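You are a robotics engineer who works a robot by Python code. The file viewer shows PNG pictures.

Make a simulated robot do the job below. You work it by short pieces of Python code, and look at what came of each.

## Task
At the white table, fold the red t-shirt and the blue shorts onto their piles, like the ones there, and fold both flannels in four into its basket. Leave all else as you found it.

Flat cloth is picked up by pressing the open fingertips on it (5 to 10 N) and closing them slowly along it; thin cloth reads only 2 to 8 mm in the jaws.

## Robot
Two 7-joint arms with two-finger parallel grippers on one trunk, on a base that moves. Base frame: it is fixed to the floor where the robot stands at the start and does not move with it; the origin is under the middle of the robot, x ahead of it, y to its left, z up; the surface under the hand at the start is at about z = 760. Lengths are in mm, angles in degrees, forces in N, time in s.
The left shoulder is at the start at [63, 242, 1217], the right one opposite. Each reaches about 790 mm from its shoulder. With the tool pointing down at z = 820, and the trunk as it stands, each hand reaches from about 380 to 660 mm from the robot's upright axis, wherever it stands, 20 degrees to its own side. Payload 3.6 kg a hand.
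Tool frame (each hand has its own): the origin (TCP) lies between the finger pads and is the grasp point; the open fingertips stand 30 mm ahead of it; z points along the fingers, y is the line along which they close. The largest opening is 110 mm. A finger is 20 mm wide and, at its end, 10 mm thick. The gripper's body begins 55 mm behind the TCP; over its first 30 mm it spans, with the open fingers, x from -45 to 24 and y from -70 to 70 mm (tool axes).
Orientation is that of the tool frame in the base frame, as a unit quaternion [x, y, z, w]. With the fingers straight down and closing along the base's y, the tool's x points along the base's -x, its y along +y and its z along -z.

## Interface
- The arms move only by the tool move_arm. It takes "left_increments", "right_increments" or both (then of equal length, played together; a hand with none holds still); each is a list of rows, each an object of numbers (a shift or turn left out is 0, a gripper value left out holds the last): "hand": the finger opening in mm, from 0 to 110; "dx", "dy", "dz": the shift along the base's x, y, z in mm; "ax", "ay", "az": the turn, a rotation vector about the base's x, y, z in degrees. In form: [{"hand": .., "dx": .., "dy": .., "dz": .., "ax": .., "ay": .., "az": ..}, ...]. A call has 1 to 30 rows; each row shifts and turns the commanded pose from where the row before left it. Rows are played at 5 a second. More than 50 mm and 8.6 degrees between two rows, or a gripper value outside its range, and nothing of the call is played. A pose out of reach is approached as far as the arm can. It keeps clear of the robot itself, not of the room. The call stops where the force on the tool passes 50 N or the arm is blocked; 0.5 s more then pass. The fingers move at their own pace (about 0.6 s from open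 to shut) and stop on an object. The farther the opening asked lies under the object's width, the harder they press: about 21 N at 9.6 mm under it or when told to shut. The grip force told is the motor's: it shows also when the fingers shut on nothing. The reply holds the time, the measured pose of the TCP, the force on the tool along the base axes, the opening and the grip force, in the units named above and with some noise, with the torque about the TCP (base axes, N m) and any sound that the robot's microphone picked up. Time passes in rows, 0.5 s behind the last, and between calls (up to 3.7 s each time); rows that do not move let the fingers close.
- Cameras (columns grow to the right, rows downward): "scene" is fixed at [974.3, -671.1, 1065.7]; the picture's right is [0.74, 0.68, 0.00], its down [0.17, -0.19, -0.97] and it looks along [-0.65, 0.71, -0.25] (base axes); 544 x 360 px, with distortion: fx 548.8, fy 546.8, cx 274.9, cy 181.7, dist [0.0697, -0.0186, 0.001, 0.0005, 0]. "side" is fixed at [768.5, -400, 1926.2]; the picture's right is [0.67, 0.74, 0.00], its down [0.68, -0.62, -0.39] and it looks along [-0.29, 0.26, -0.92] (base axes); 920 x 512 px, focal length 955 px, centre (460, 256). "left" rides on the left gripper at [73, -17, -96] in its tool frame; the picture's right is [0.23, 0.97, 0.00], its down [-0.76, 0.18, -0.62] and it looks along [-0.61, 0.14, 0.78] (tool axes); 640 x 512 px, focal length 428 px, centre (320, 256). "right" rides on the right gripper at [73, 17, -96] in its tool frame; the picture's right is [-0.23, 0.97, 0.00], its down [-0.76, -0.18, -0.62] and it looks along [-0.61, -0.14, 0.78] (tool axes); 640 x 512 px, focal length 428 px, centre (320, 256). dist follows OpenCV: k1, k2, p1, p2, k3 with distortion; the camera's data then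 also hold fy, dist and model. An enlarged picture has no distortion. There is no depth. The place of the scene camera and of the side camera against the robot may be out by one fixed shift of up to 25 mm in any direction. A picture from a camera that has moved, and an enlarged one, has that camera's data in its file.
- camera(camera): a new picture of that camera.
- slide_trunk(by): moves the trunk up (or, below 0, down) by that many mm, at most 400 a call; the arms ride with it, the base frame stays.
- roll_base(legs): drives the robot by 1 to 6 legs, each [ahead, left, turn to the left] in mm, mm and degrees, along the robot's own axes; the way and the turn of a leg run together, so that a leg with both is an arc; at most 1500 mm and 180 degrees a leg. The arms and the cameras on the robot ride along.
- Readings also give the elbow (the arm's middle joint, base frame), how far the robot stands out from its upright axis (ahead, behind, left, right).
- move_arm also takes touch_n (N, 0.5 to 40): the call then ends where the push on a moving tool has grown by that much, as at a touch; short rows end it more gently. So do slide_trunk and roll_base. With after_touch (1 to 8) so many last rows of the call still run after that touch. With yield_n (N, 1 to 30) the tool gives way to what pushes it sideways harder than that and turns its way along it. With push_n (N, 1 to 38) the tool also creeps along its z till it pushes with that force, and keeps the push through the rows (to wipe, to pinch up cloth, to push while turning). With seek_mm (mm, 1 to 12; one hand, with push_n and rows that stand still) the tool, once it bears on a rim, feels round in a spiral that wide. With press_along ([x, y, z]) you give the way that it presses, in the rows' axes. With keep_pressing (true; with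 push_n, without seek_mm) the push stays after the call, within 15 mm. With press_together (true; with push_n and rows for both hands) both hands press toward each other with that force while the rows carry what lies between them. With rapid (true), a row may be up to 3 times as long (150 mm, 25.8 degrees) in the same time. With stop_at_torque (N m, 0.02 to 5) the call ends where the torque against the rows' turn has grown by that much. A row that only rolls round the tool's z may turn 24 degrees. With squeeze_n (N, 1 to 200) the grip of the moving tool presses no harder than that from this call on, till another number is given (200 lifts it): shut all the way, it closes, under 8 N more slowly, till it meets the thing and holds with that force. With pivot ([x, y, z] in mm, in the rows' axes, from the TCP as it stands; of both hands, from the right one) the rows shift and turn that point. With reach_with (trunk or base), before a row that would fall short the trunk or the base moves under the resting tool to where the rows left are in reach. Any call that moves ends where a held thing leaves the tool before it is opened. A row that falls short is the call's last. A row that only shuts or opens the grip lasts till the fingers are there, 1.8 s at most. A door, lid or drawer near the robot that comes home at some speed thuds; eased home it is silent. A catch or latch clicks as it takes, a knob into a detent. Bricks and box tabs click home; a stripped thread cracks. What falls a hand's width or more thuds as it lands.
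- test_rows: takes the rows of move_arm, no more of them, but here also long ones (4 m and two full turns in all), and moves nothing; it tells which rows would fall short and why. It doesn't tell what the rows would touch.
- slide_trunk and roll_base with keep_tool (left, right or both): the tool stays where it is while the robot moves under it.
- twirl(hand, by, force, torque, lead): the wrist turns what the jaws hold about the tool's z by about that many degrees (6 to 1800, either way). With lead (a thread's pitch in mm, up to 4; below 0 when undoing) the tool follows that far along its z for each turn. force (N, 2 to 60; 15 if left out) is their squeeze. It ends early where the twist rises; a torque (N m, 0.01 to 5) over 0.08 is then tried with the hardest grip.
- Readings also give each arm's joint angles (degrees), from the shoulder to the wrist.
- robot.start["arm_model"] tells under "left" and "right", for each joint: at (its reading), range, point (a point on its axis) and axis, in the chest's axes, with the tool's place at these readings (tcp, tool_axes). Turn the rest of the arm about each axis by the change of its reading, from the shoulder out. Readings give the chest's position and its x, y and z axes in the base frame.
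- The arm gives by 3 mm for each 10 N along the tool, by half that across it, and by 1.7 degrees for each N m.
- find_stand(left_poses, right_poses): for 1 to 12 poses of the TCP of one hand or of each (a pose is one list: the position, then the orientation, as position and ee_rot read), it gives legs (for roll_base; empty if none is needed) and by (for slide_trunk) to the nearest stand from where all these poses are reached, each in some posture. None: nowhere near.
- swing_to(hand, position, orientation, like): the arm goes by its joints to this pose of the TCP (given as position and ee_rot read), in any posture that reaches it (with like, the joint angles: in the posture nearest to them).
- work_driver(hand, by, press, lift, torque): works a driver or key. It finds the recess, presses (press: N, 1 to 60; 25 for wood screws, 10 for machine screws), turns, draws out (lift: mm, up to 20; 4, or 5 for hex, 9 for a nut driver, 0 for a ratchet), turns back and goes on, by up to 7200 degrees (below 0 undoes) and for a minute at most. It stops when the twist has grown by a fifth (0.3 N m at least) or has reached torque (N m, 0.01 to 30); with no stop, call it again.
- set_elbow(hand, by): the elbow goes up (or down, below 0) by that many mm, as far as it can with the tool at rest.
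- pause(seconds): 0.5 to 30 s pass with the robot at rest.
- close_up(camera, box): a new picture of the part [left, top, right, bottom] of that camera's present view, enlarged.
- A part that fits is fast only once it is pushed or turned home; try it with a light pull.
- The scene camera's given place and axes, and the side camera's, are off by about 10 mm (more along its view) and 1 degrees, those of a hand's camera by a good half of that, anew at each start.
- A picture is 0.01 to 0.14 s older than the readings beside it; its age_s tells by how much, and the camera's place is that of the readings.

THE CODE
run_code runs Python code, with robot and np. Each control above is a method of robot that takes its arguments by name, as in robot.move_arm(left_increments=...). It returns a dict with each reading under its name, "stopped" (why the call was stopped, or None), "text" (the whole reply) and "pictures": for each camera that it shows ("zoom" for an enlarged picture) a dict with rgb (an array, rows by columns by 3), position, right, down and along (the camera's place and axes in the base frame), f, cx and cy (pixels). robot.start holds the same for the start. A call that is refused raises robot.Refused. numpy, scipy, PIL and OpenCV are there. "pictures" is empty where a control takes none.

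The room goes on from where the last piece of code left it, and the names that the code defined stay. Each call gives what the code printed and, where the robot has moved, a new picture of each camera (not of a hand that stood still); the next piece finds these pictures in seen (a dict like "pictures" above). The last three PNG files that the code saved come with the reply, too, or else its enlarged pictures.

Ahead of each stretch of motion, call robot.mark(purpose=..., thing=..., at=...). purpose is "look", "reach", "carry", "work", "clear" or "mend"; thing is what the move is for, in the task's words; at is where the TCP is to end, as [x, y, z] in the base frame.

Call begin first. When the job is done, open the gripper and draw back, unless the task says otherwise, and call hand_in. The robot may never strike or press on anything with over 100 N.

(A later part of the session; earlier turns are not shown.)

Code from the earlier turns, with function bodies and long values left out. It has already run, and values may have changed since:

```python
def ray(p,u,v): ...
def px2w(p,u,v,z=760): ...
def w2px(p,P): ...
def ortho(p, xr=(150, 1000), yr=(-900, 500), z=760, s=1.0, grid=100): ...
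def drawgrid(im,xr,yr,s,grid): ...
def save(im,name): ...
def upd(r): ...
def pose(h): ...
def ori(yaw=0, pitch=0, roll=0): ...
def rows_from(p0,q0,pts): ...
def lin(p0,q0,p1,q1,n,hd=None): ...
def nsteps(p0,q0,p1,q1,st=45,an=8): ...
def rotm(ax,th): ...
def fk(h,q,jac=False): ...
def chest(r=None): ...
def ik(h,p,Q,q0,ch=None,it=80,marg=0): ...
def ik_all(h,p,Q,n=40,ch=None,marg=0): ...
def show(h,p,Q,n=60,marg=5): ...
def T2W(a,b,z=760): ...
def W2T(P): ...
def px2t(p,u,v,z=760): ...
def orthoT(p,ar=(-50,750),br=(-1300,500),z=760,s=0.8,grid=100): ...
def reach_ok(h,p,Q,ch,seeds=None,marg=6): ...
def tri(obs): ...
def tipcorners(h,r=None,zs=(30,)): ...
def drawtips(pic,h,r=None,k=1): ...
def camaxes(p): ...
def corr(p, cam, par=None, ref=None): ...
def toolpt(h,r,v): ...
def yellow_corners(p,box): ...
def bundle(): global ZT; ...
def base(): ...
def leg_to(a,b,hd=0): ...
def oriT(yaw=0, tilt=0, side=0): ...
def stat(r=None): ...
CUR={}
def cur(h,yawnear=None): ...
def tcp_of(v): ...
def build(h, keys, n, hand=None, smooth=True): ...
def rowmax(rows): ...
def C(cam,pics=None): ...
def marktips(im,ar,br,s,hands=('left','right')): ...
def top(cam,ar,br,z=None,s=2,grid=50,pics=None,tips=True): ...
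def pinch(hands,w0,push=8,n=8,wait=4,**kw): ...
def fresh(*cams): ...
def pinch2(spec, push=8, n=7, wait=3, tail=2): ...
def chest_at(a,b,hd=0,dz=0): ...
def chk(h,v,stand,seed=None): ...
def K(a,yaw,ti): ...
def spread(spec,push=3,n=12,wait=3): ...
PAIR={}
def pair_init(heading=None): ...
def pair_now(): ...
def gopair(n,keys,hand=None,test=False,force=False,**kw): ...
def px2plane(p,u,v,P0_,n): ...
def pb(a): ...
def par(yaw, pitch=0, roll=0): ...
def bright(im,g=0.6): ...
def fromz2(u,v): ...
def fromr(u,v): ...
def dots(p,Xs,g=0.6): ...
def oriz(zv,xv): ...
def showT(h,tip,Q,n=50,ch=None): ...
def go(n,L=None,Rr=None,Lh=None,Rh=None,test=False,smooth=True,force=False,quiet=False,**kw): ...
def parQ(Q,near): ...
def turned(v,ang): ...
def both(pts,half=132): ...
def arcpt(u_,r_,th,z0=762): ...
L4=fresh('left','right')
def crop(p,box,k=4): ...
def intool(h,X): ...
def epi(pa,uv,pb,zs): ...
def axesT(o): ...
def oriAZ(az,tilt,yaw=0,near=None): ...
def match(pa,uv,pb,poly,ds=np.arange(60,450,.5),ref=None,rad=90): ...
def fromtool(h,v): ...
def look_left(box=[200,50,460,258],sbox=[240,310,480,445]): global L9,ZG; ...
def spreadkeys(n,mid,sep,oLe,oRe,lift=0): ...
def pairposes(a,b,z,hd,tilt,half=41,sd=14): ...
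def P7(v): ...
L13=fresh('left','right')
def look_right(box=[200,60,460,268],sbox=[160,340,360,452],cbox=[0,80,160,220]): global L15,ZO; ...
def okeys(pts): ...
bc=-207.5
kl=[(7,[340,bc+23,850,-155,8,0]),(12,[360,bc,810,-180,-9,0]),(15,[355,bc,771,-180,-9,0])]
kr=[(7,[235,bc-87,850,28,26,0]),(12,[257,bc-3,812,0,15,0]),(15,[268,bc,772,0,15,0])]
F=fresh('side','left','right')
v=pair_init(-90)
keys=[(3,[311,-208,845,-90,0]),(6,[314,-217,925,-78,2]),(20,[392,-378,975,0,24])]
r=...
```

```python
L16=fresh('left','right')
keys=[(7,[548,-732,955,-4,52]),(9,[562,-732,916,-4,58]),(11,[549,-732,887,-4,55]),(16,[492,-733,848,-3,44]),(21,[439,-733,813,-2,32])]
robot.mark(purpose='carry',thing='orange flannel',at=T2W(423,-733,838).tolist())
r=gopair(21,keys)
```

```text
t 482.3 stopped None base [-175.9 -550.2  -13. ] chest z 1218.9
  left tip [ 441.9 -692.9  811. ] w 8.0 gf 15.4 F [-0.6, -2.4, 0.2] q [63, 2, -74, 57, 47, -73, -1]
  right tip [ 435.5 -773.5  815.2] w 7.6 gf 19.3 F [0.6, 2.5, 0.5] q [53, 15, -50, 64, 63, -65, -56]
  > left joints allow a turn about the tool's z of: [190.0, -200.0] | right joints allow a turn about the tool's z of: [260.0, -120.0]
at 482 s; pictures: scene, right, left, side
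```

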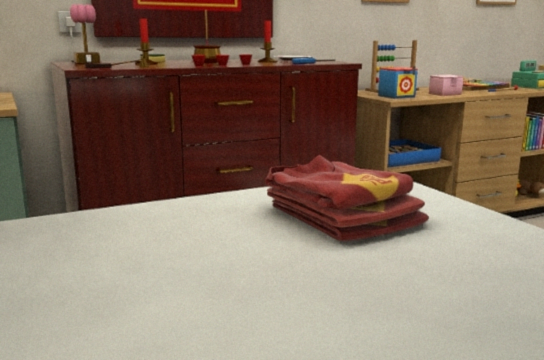

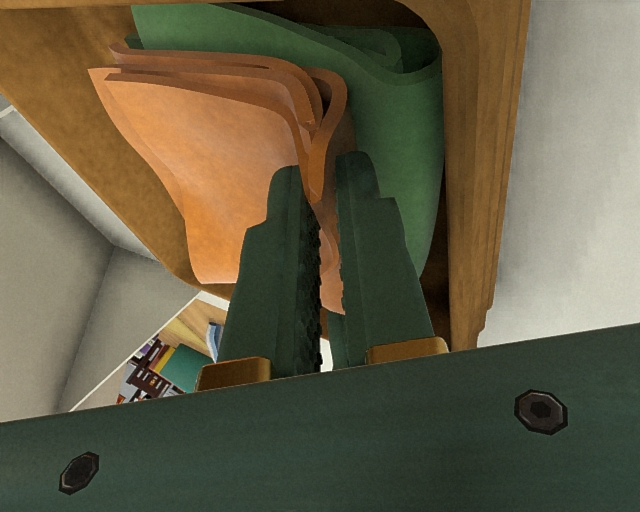

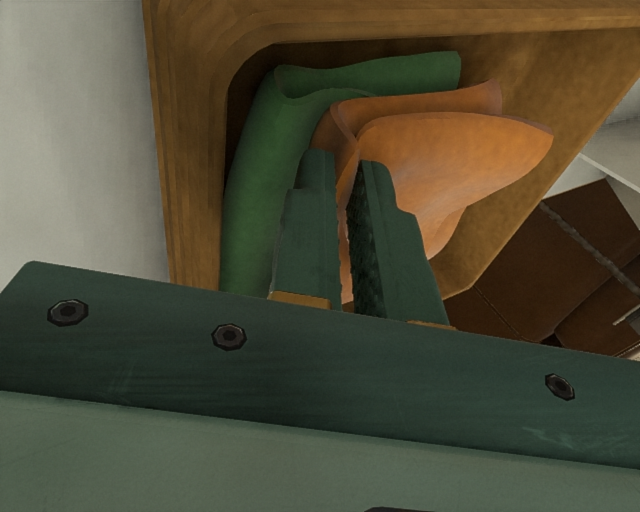

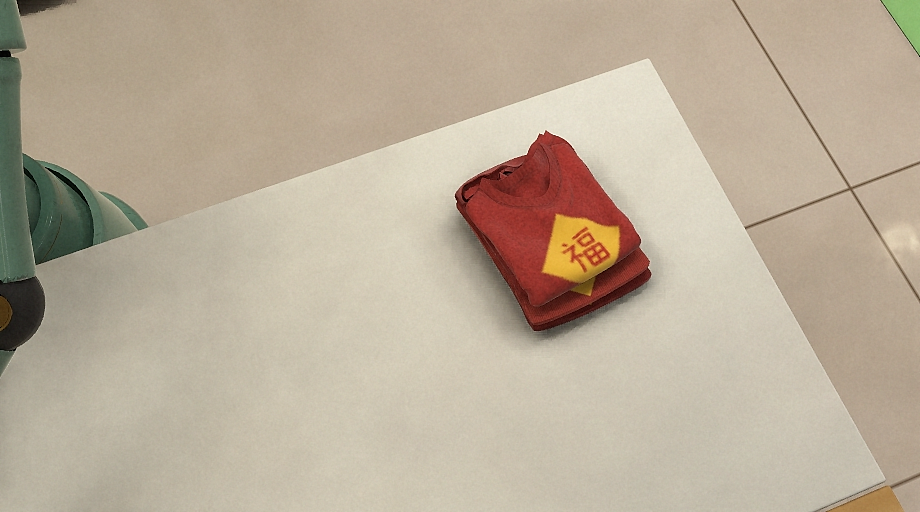

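```python
robot.mark(purpose='clear',thing='orange flannel',at=T2W(390,-725,960).tolist())
keys=[(2,[436,-733,810,-2,33]),(4,[436,-733,811,-2,33]),(6,[428,-733,821,-2,32]),(8,[418,-733,852,-2,30]),(12,[410,-728,935,-2,26])]
r=gopair(12,keys,hand=[(1,0),(2,0),(3,20),(4,24),(8,24),(12,70)])
```

```text
t 485.5 stopped None base [-175.9 -550.2  -13. ] chest z 1218.7
  left tip [ 412.6 -686.2  933.1] w 69.6 gf 0.1 F [0.4, -0.1, -0.1] q [70, 7, -65, 76, 70, -103, 10]
  right tip [ 407.6 -769.9  937.1] w 69.6 gf 0.0 F [-0.4, 0.0, 0.2] q [61, 20, -48, 82, 79, -94, -34]
  > left joints allow a turn about the tool's z of: [180.0, -190.0] | right joints allow a turn about the tool's z of: [230.0, -140.0]
at 485 s; pictures: scene, right, left, side
```

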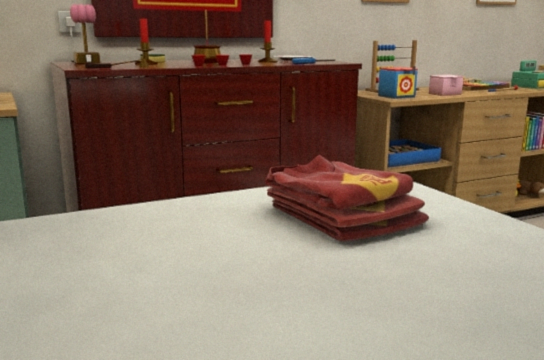

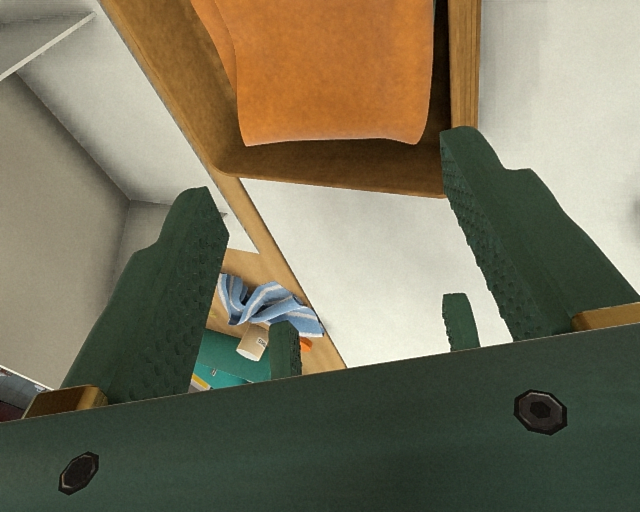

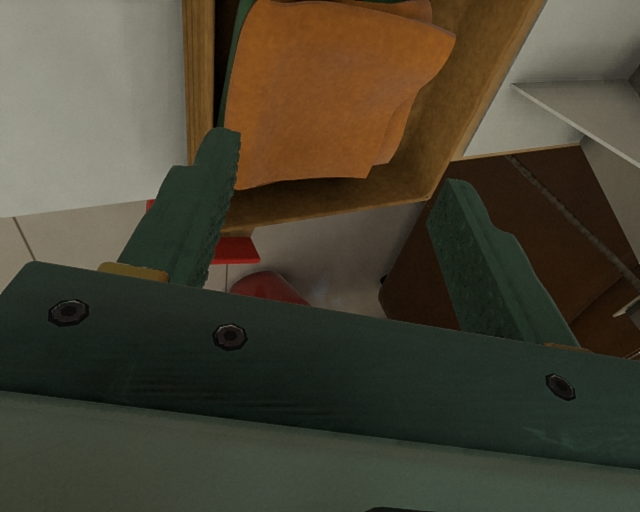

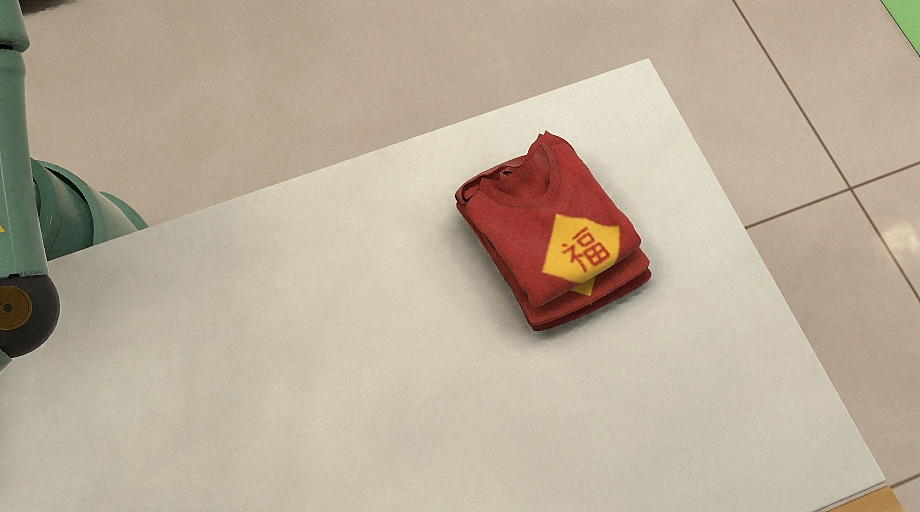

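```python
CUR['left']=cur('left',-92); CUR['right']=cur('right',88)
robot.mark(purpose='clear',thing='orange flannel',at=T2W(280,-520,1040).tolist())
r=go(10,L=[(10,[300,-520,1010,-95,18,0])],Rr=[(10,[290,-820,1010,85,18,0])],Lh=[(1,70),(6,100)],Rh=[(1,70),(6,100)])
L17=fresh('left','right','side','scene')
save(np.hstack([top('left',(0,650),(-880,-480),z=795,s=1.5,pics=L17,tips=False),top('right',(0,650),(-880,-480),z=795,s=1.5,pics=L17,tips=False)]),'a.png')
```

```text
t 488.0 stopped None base [-175.9 -550.2  -13. ] chest z 1218.7
  left tip [ 300.3 -519.5 1009. ] w 100.0 gf 0.1 F [0.6, 0.1, -0.2] q [81, 34, -72, 120, 114, -134, 45]
  right tip [ 290.3 -819.4 1010. ] w 100.0 gf 0.0 F [-0.4, 0.2, 0.2] q [73, 36, -58, 110, 106, -124, 6]
  > left joints allow a turn about the tool's z of: [230.0, -130.0] | right joints allow a turn about the tool's z of: [170.0, -190.0]
at 488 s; pictures: scene, right, left, side, a.png
```

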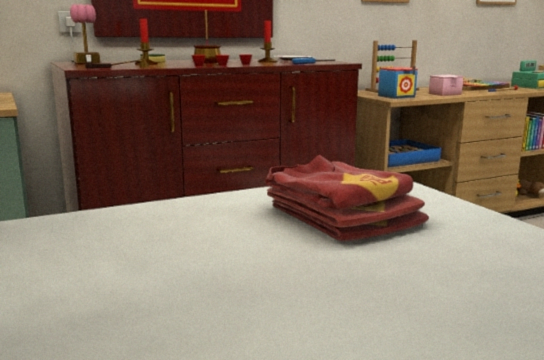

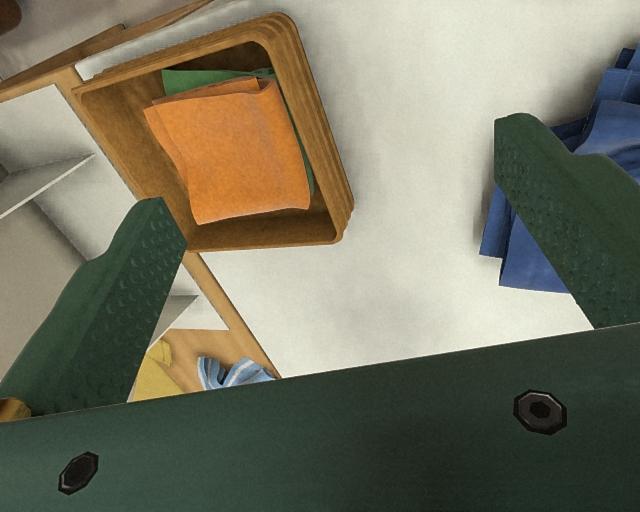

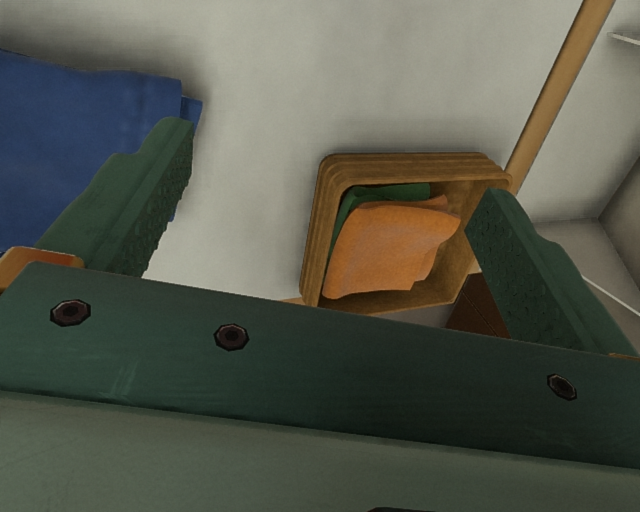

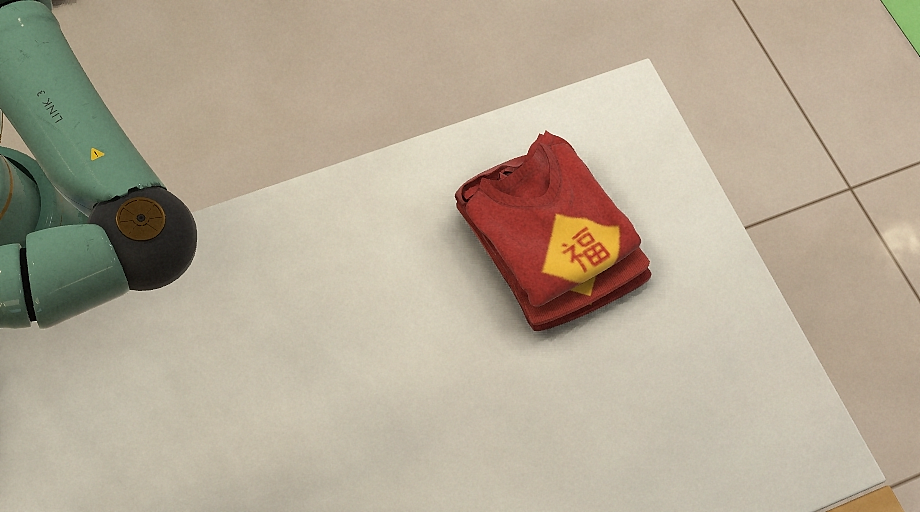

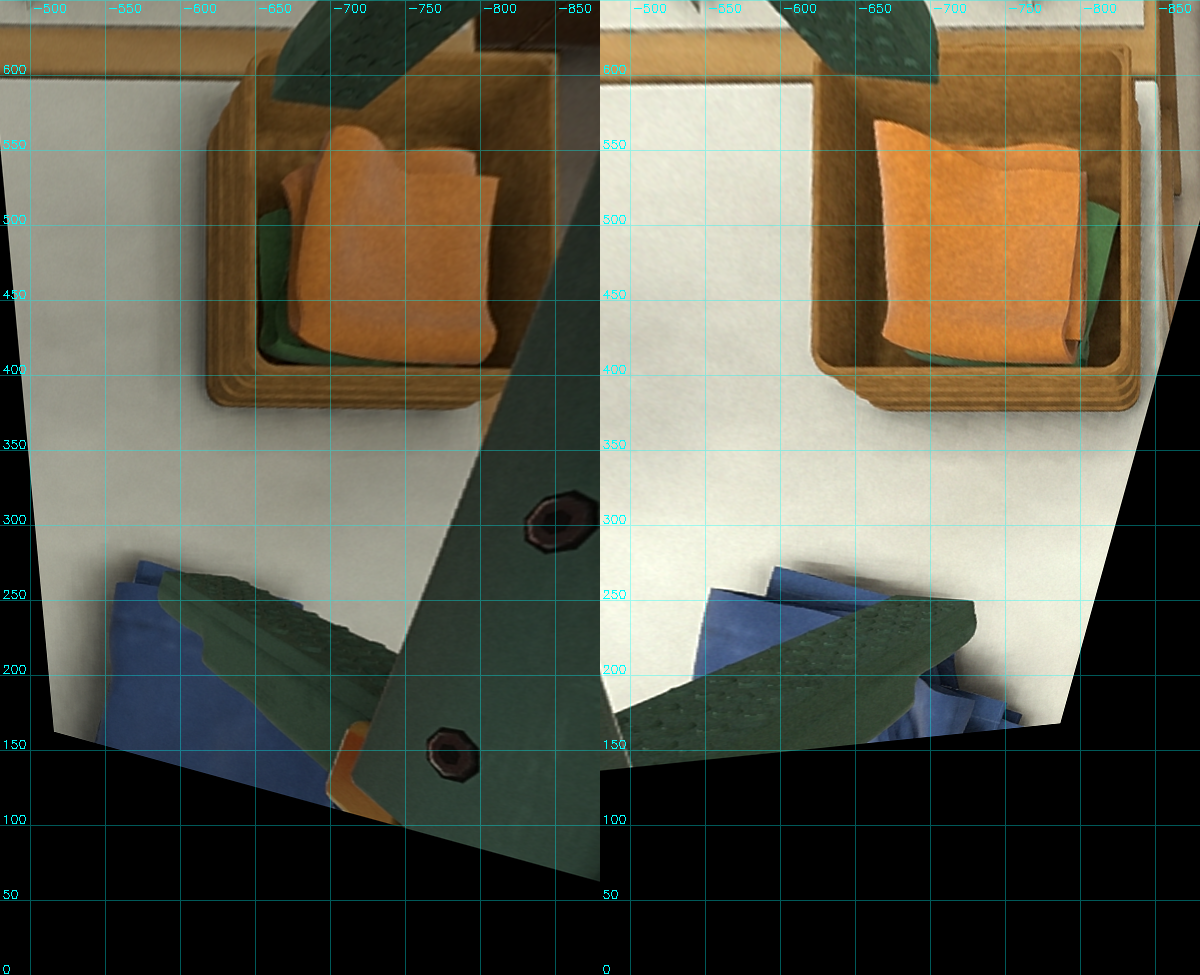

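```python
z=robot.close_up(camera='side',box=[400,110,720,350])['pictures']['zoom']; save(z['rgb'],'a.png')
z=robot.close_up(camera='scene',box=[250,135,450,260])['pictures']['zoom']; save(z['rgb'],'b.png')
save(np.hstack([top('left',(20,320),(-790,-490),z=800,s=2,pics=L4,tips=False),top('right',(20,320),(-790,-490),z=800,s=2,pics=L4,tips=False),top('left',(20,320),(-790,-490),z=800,s=2,pics=L13,tips=False)]),'c.png')
```

```text
at 488 s; pictures: a.png, b.png, c.png
```

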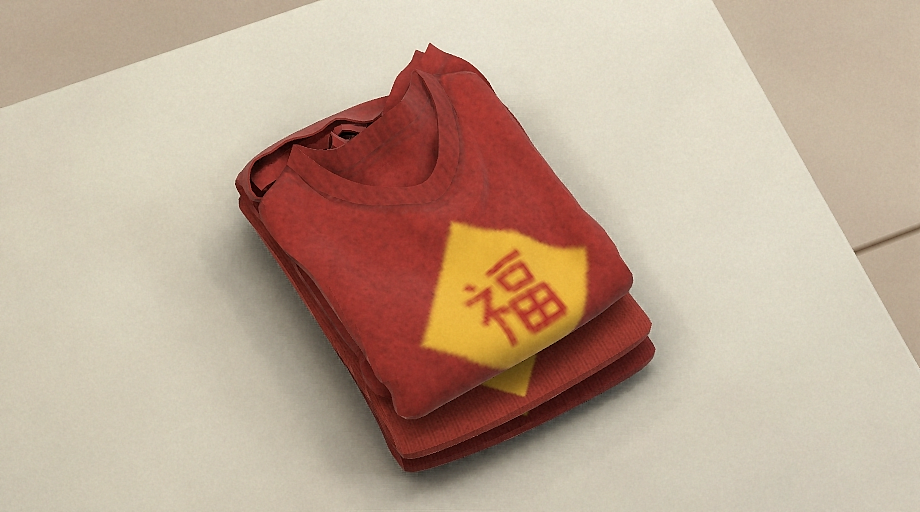

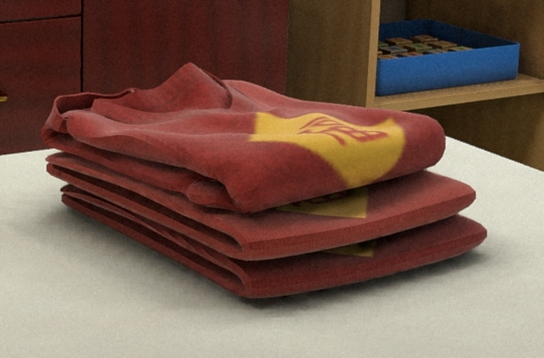

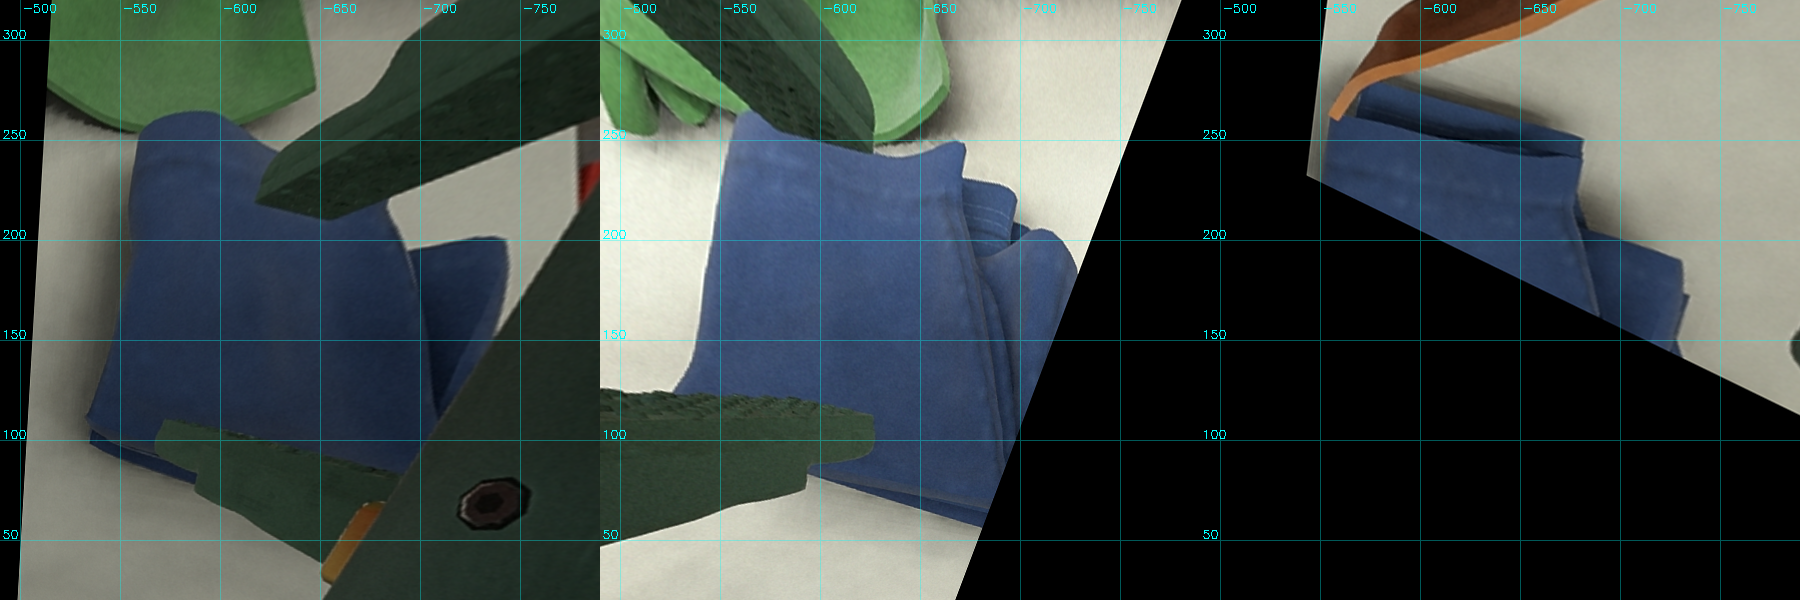

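Request:
hand_in()

```text
Handed in.
```

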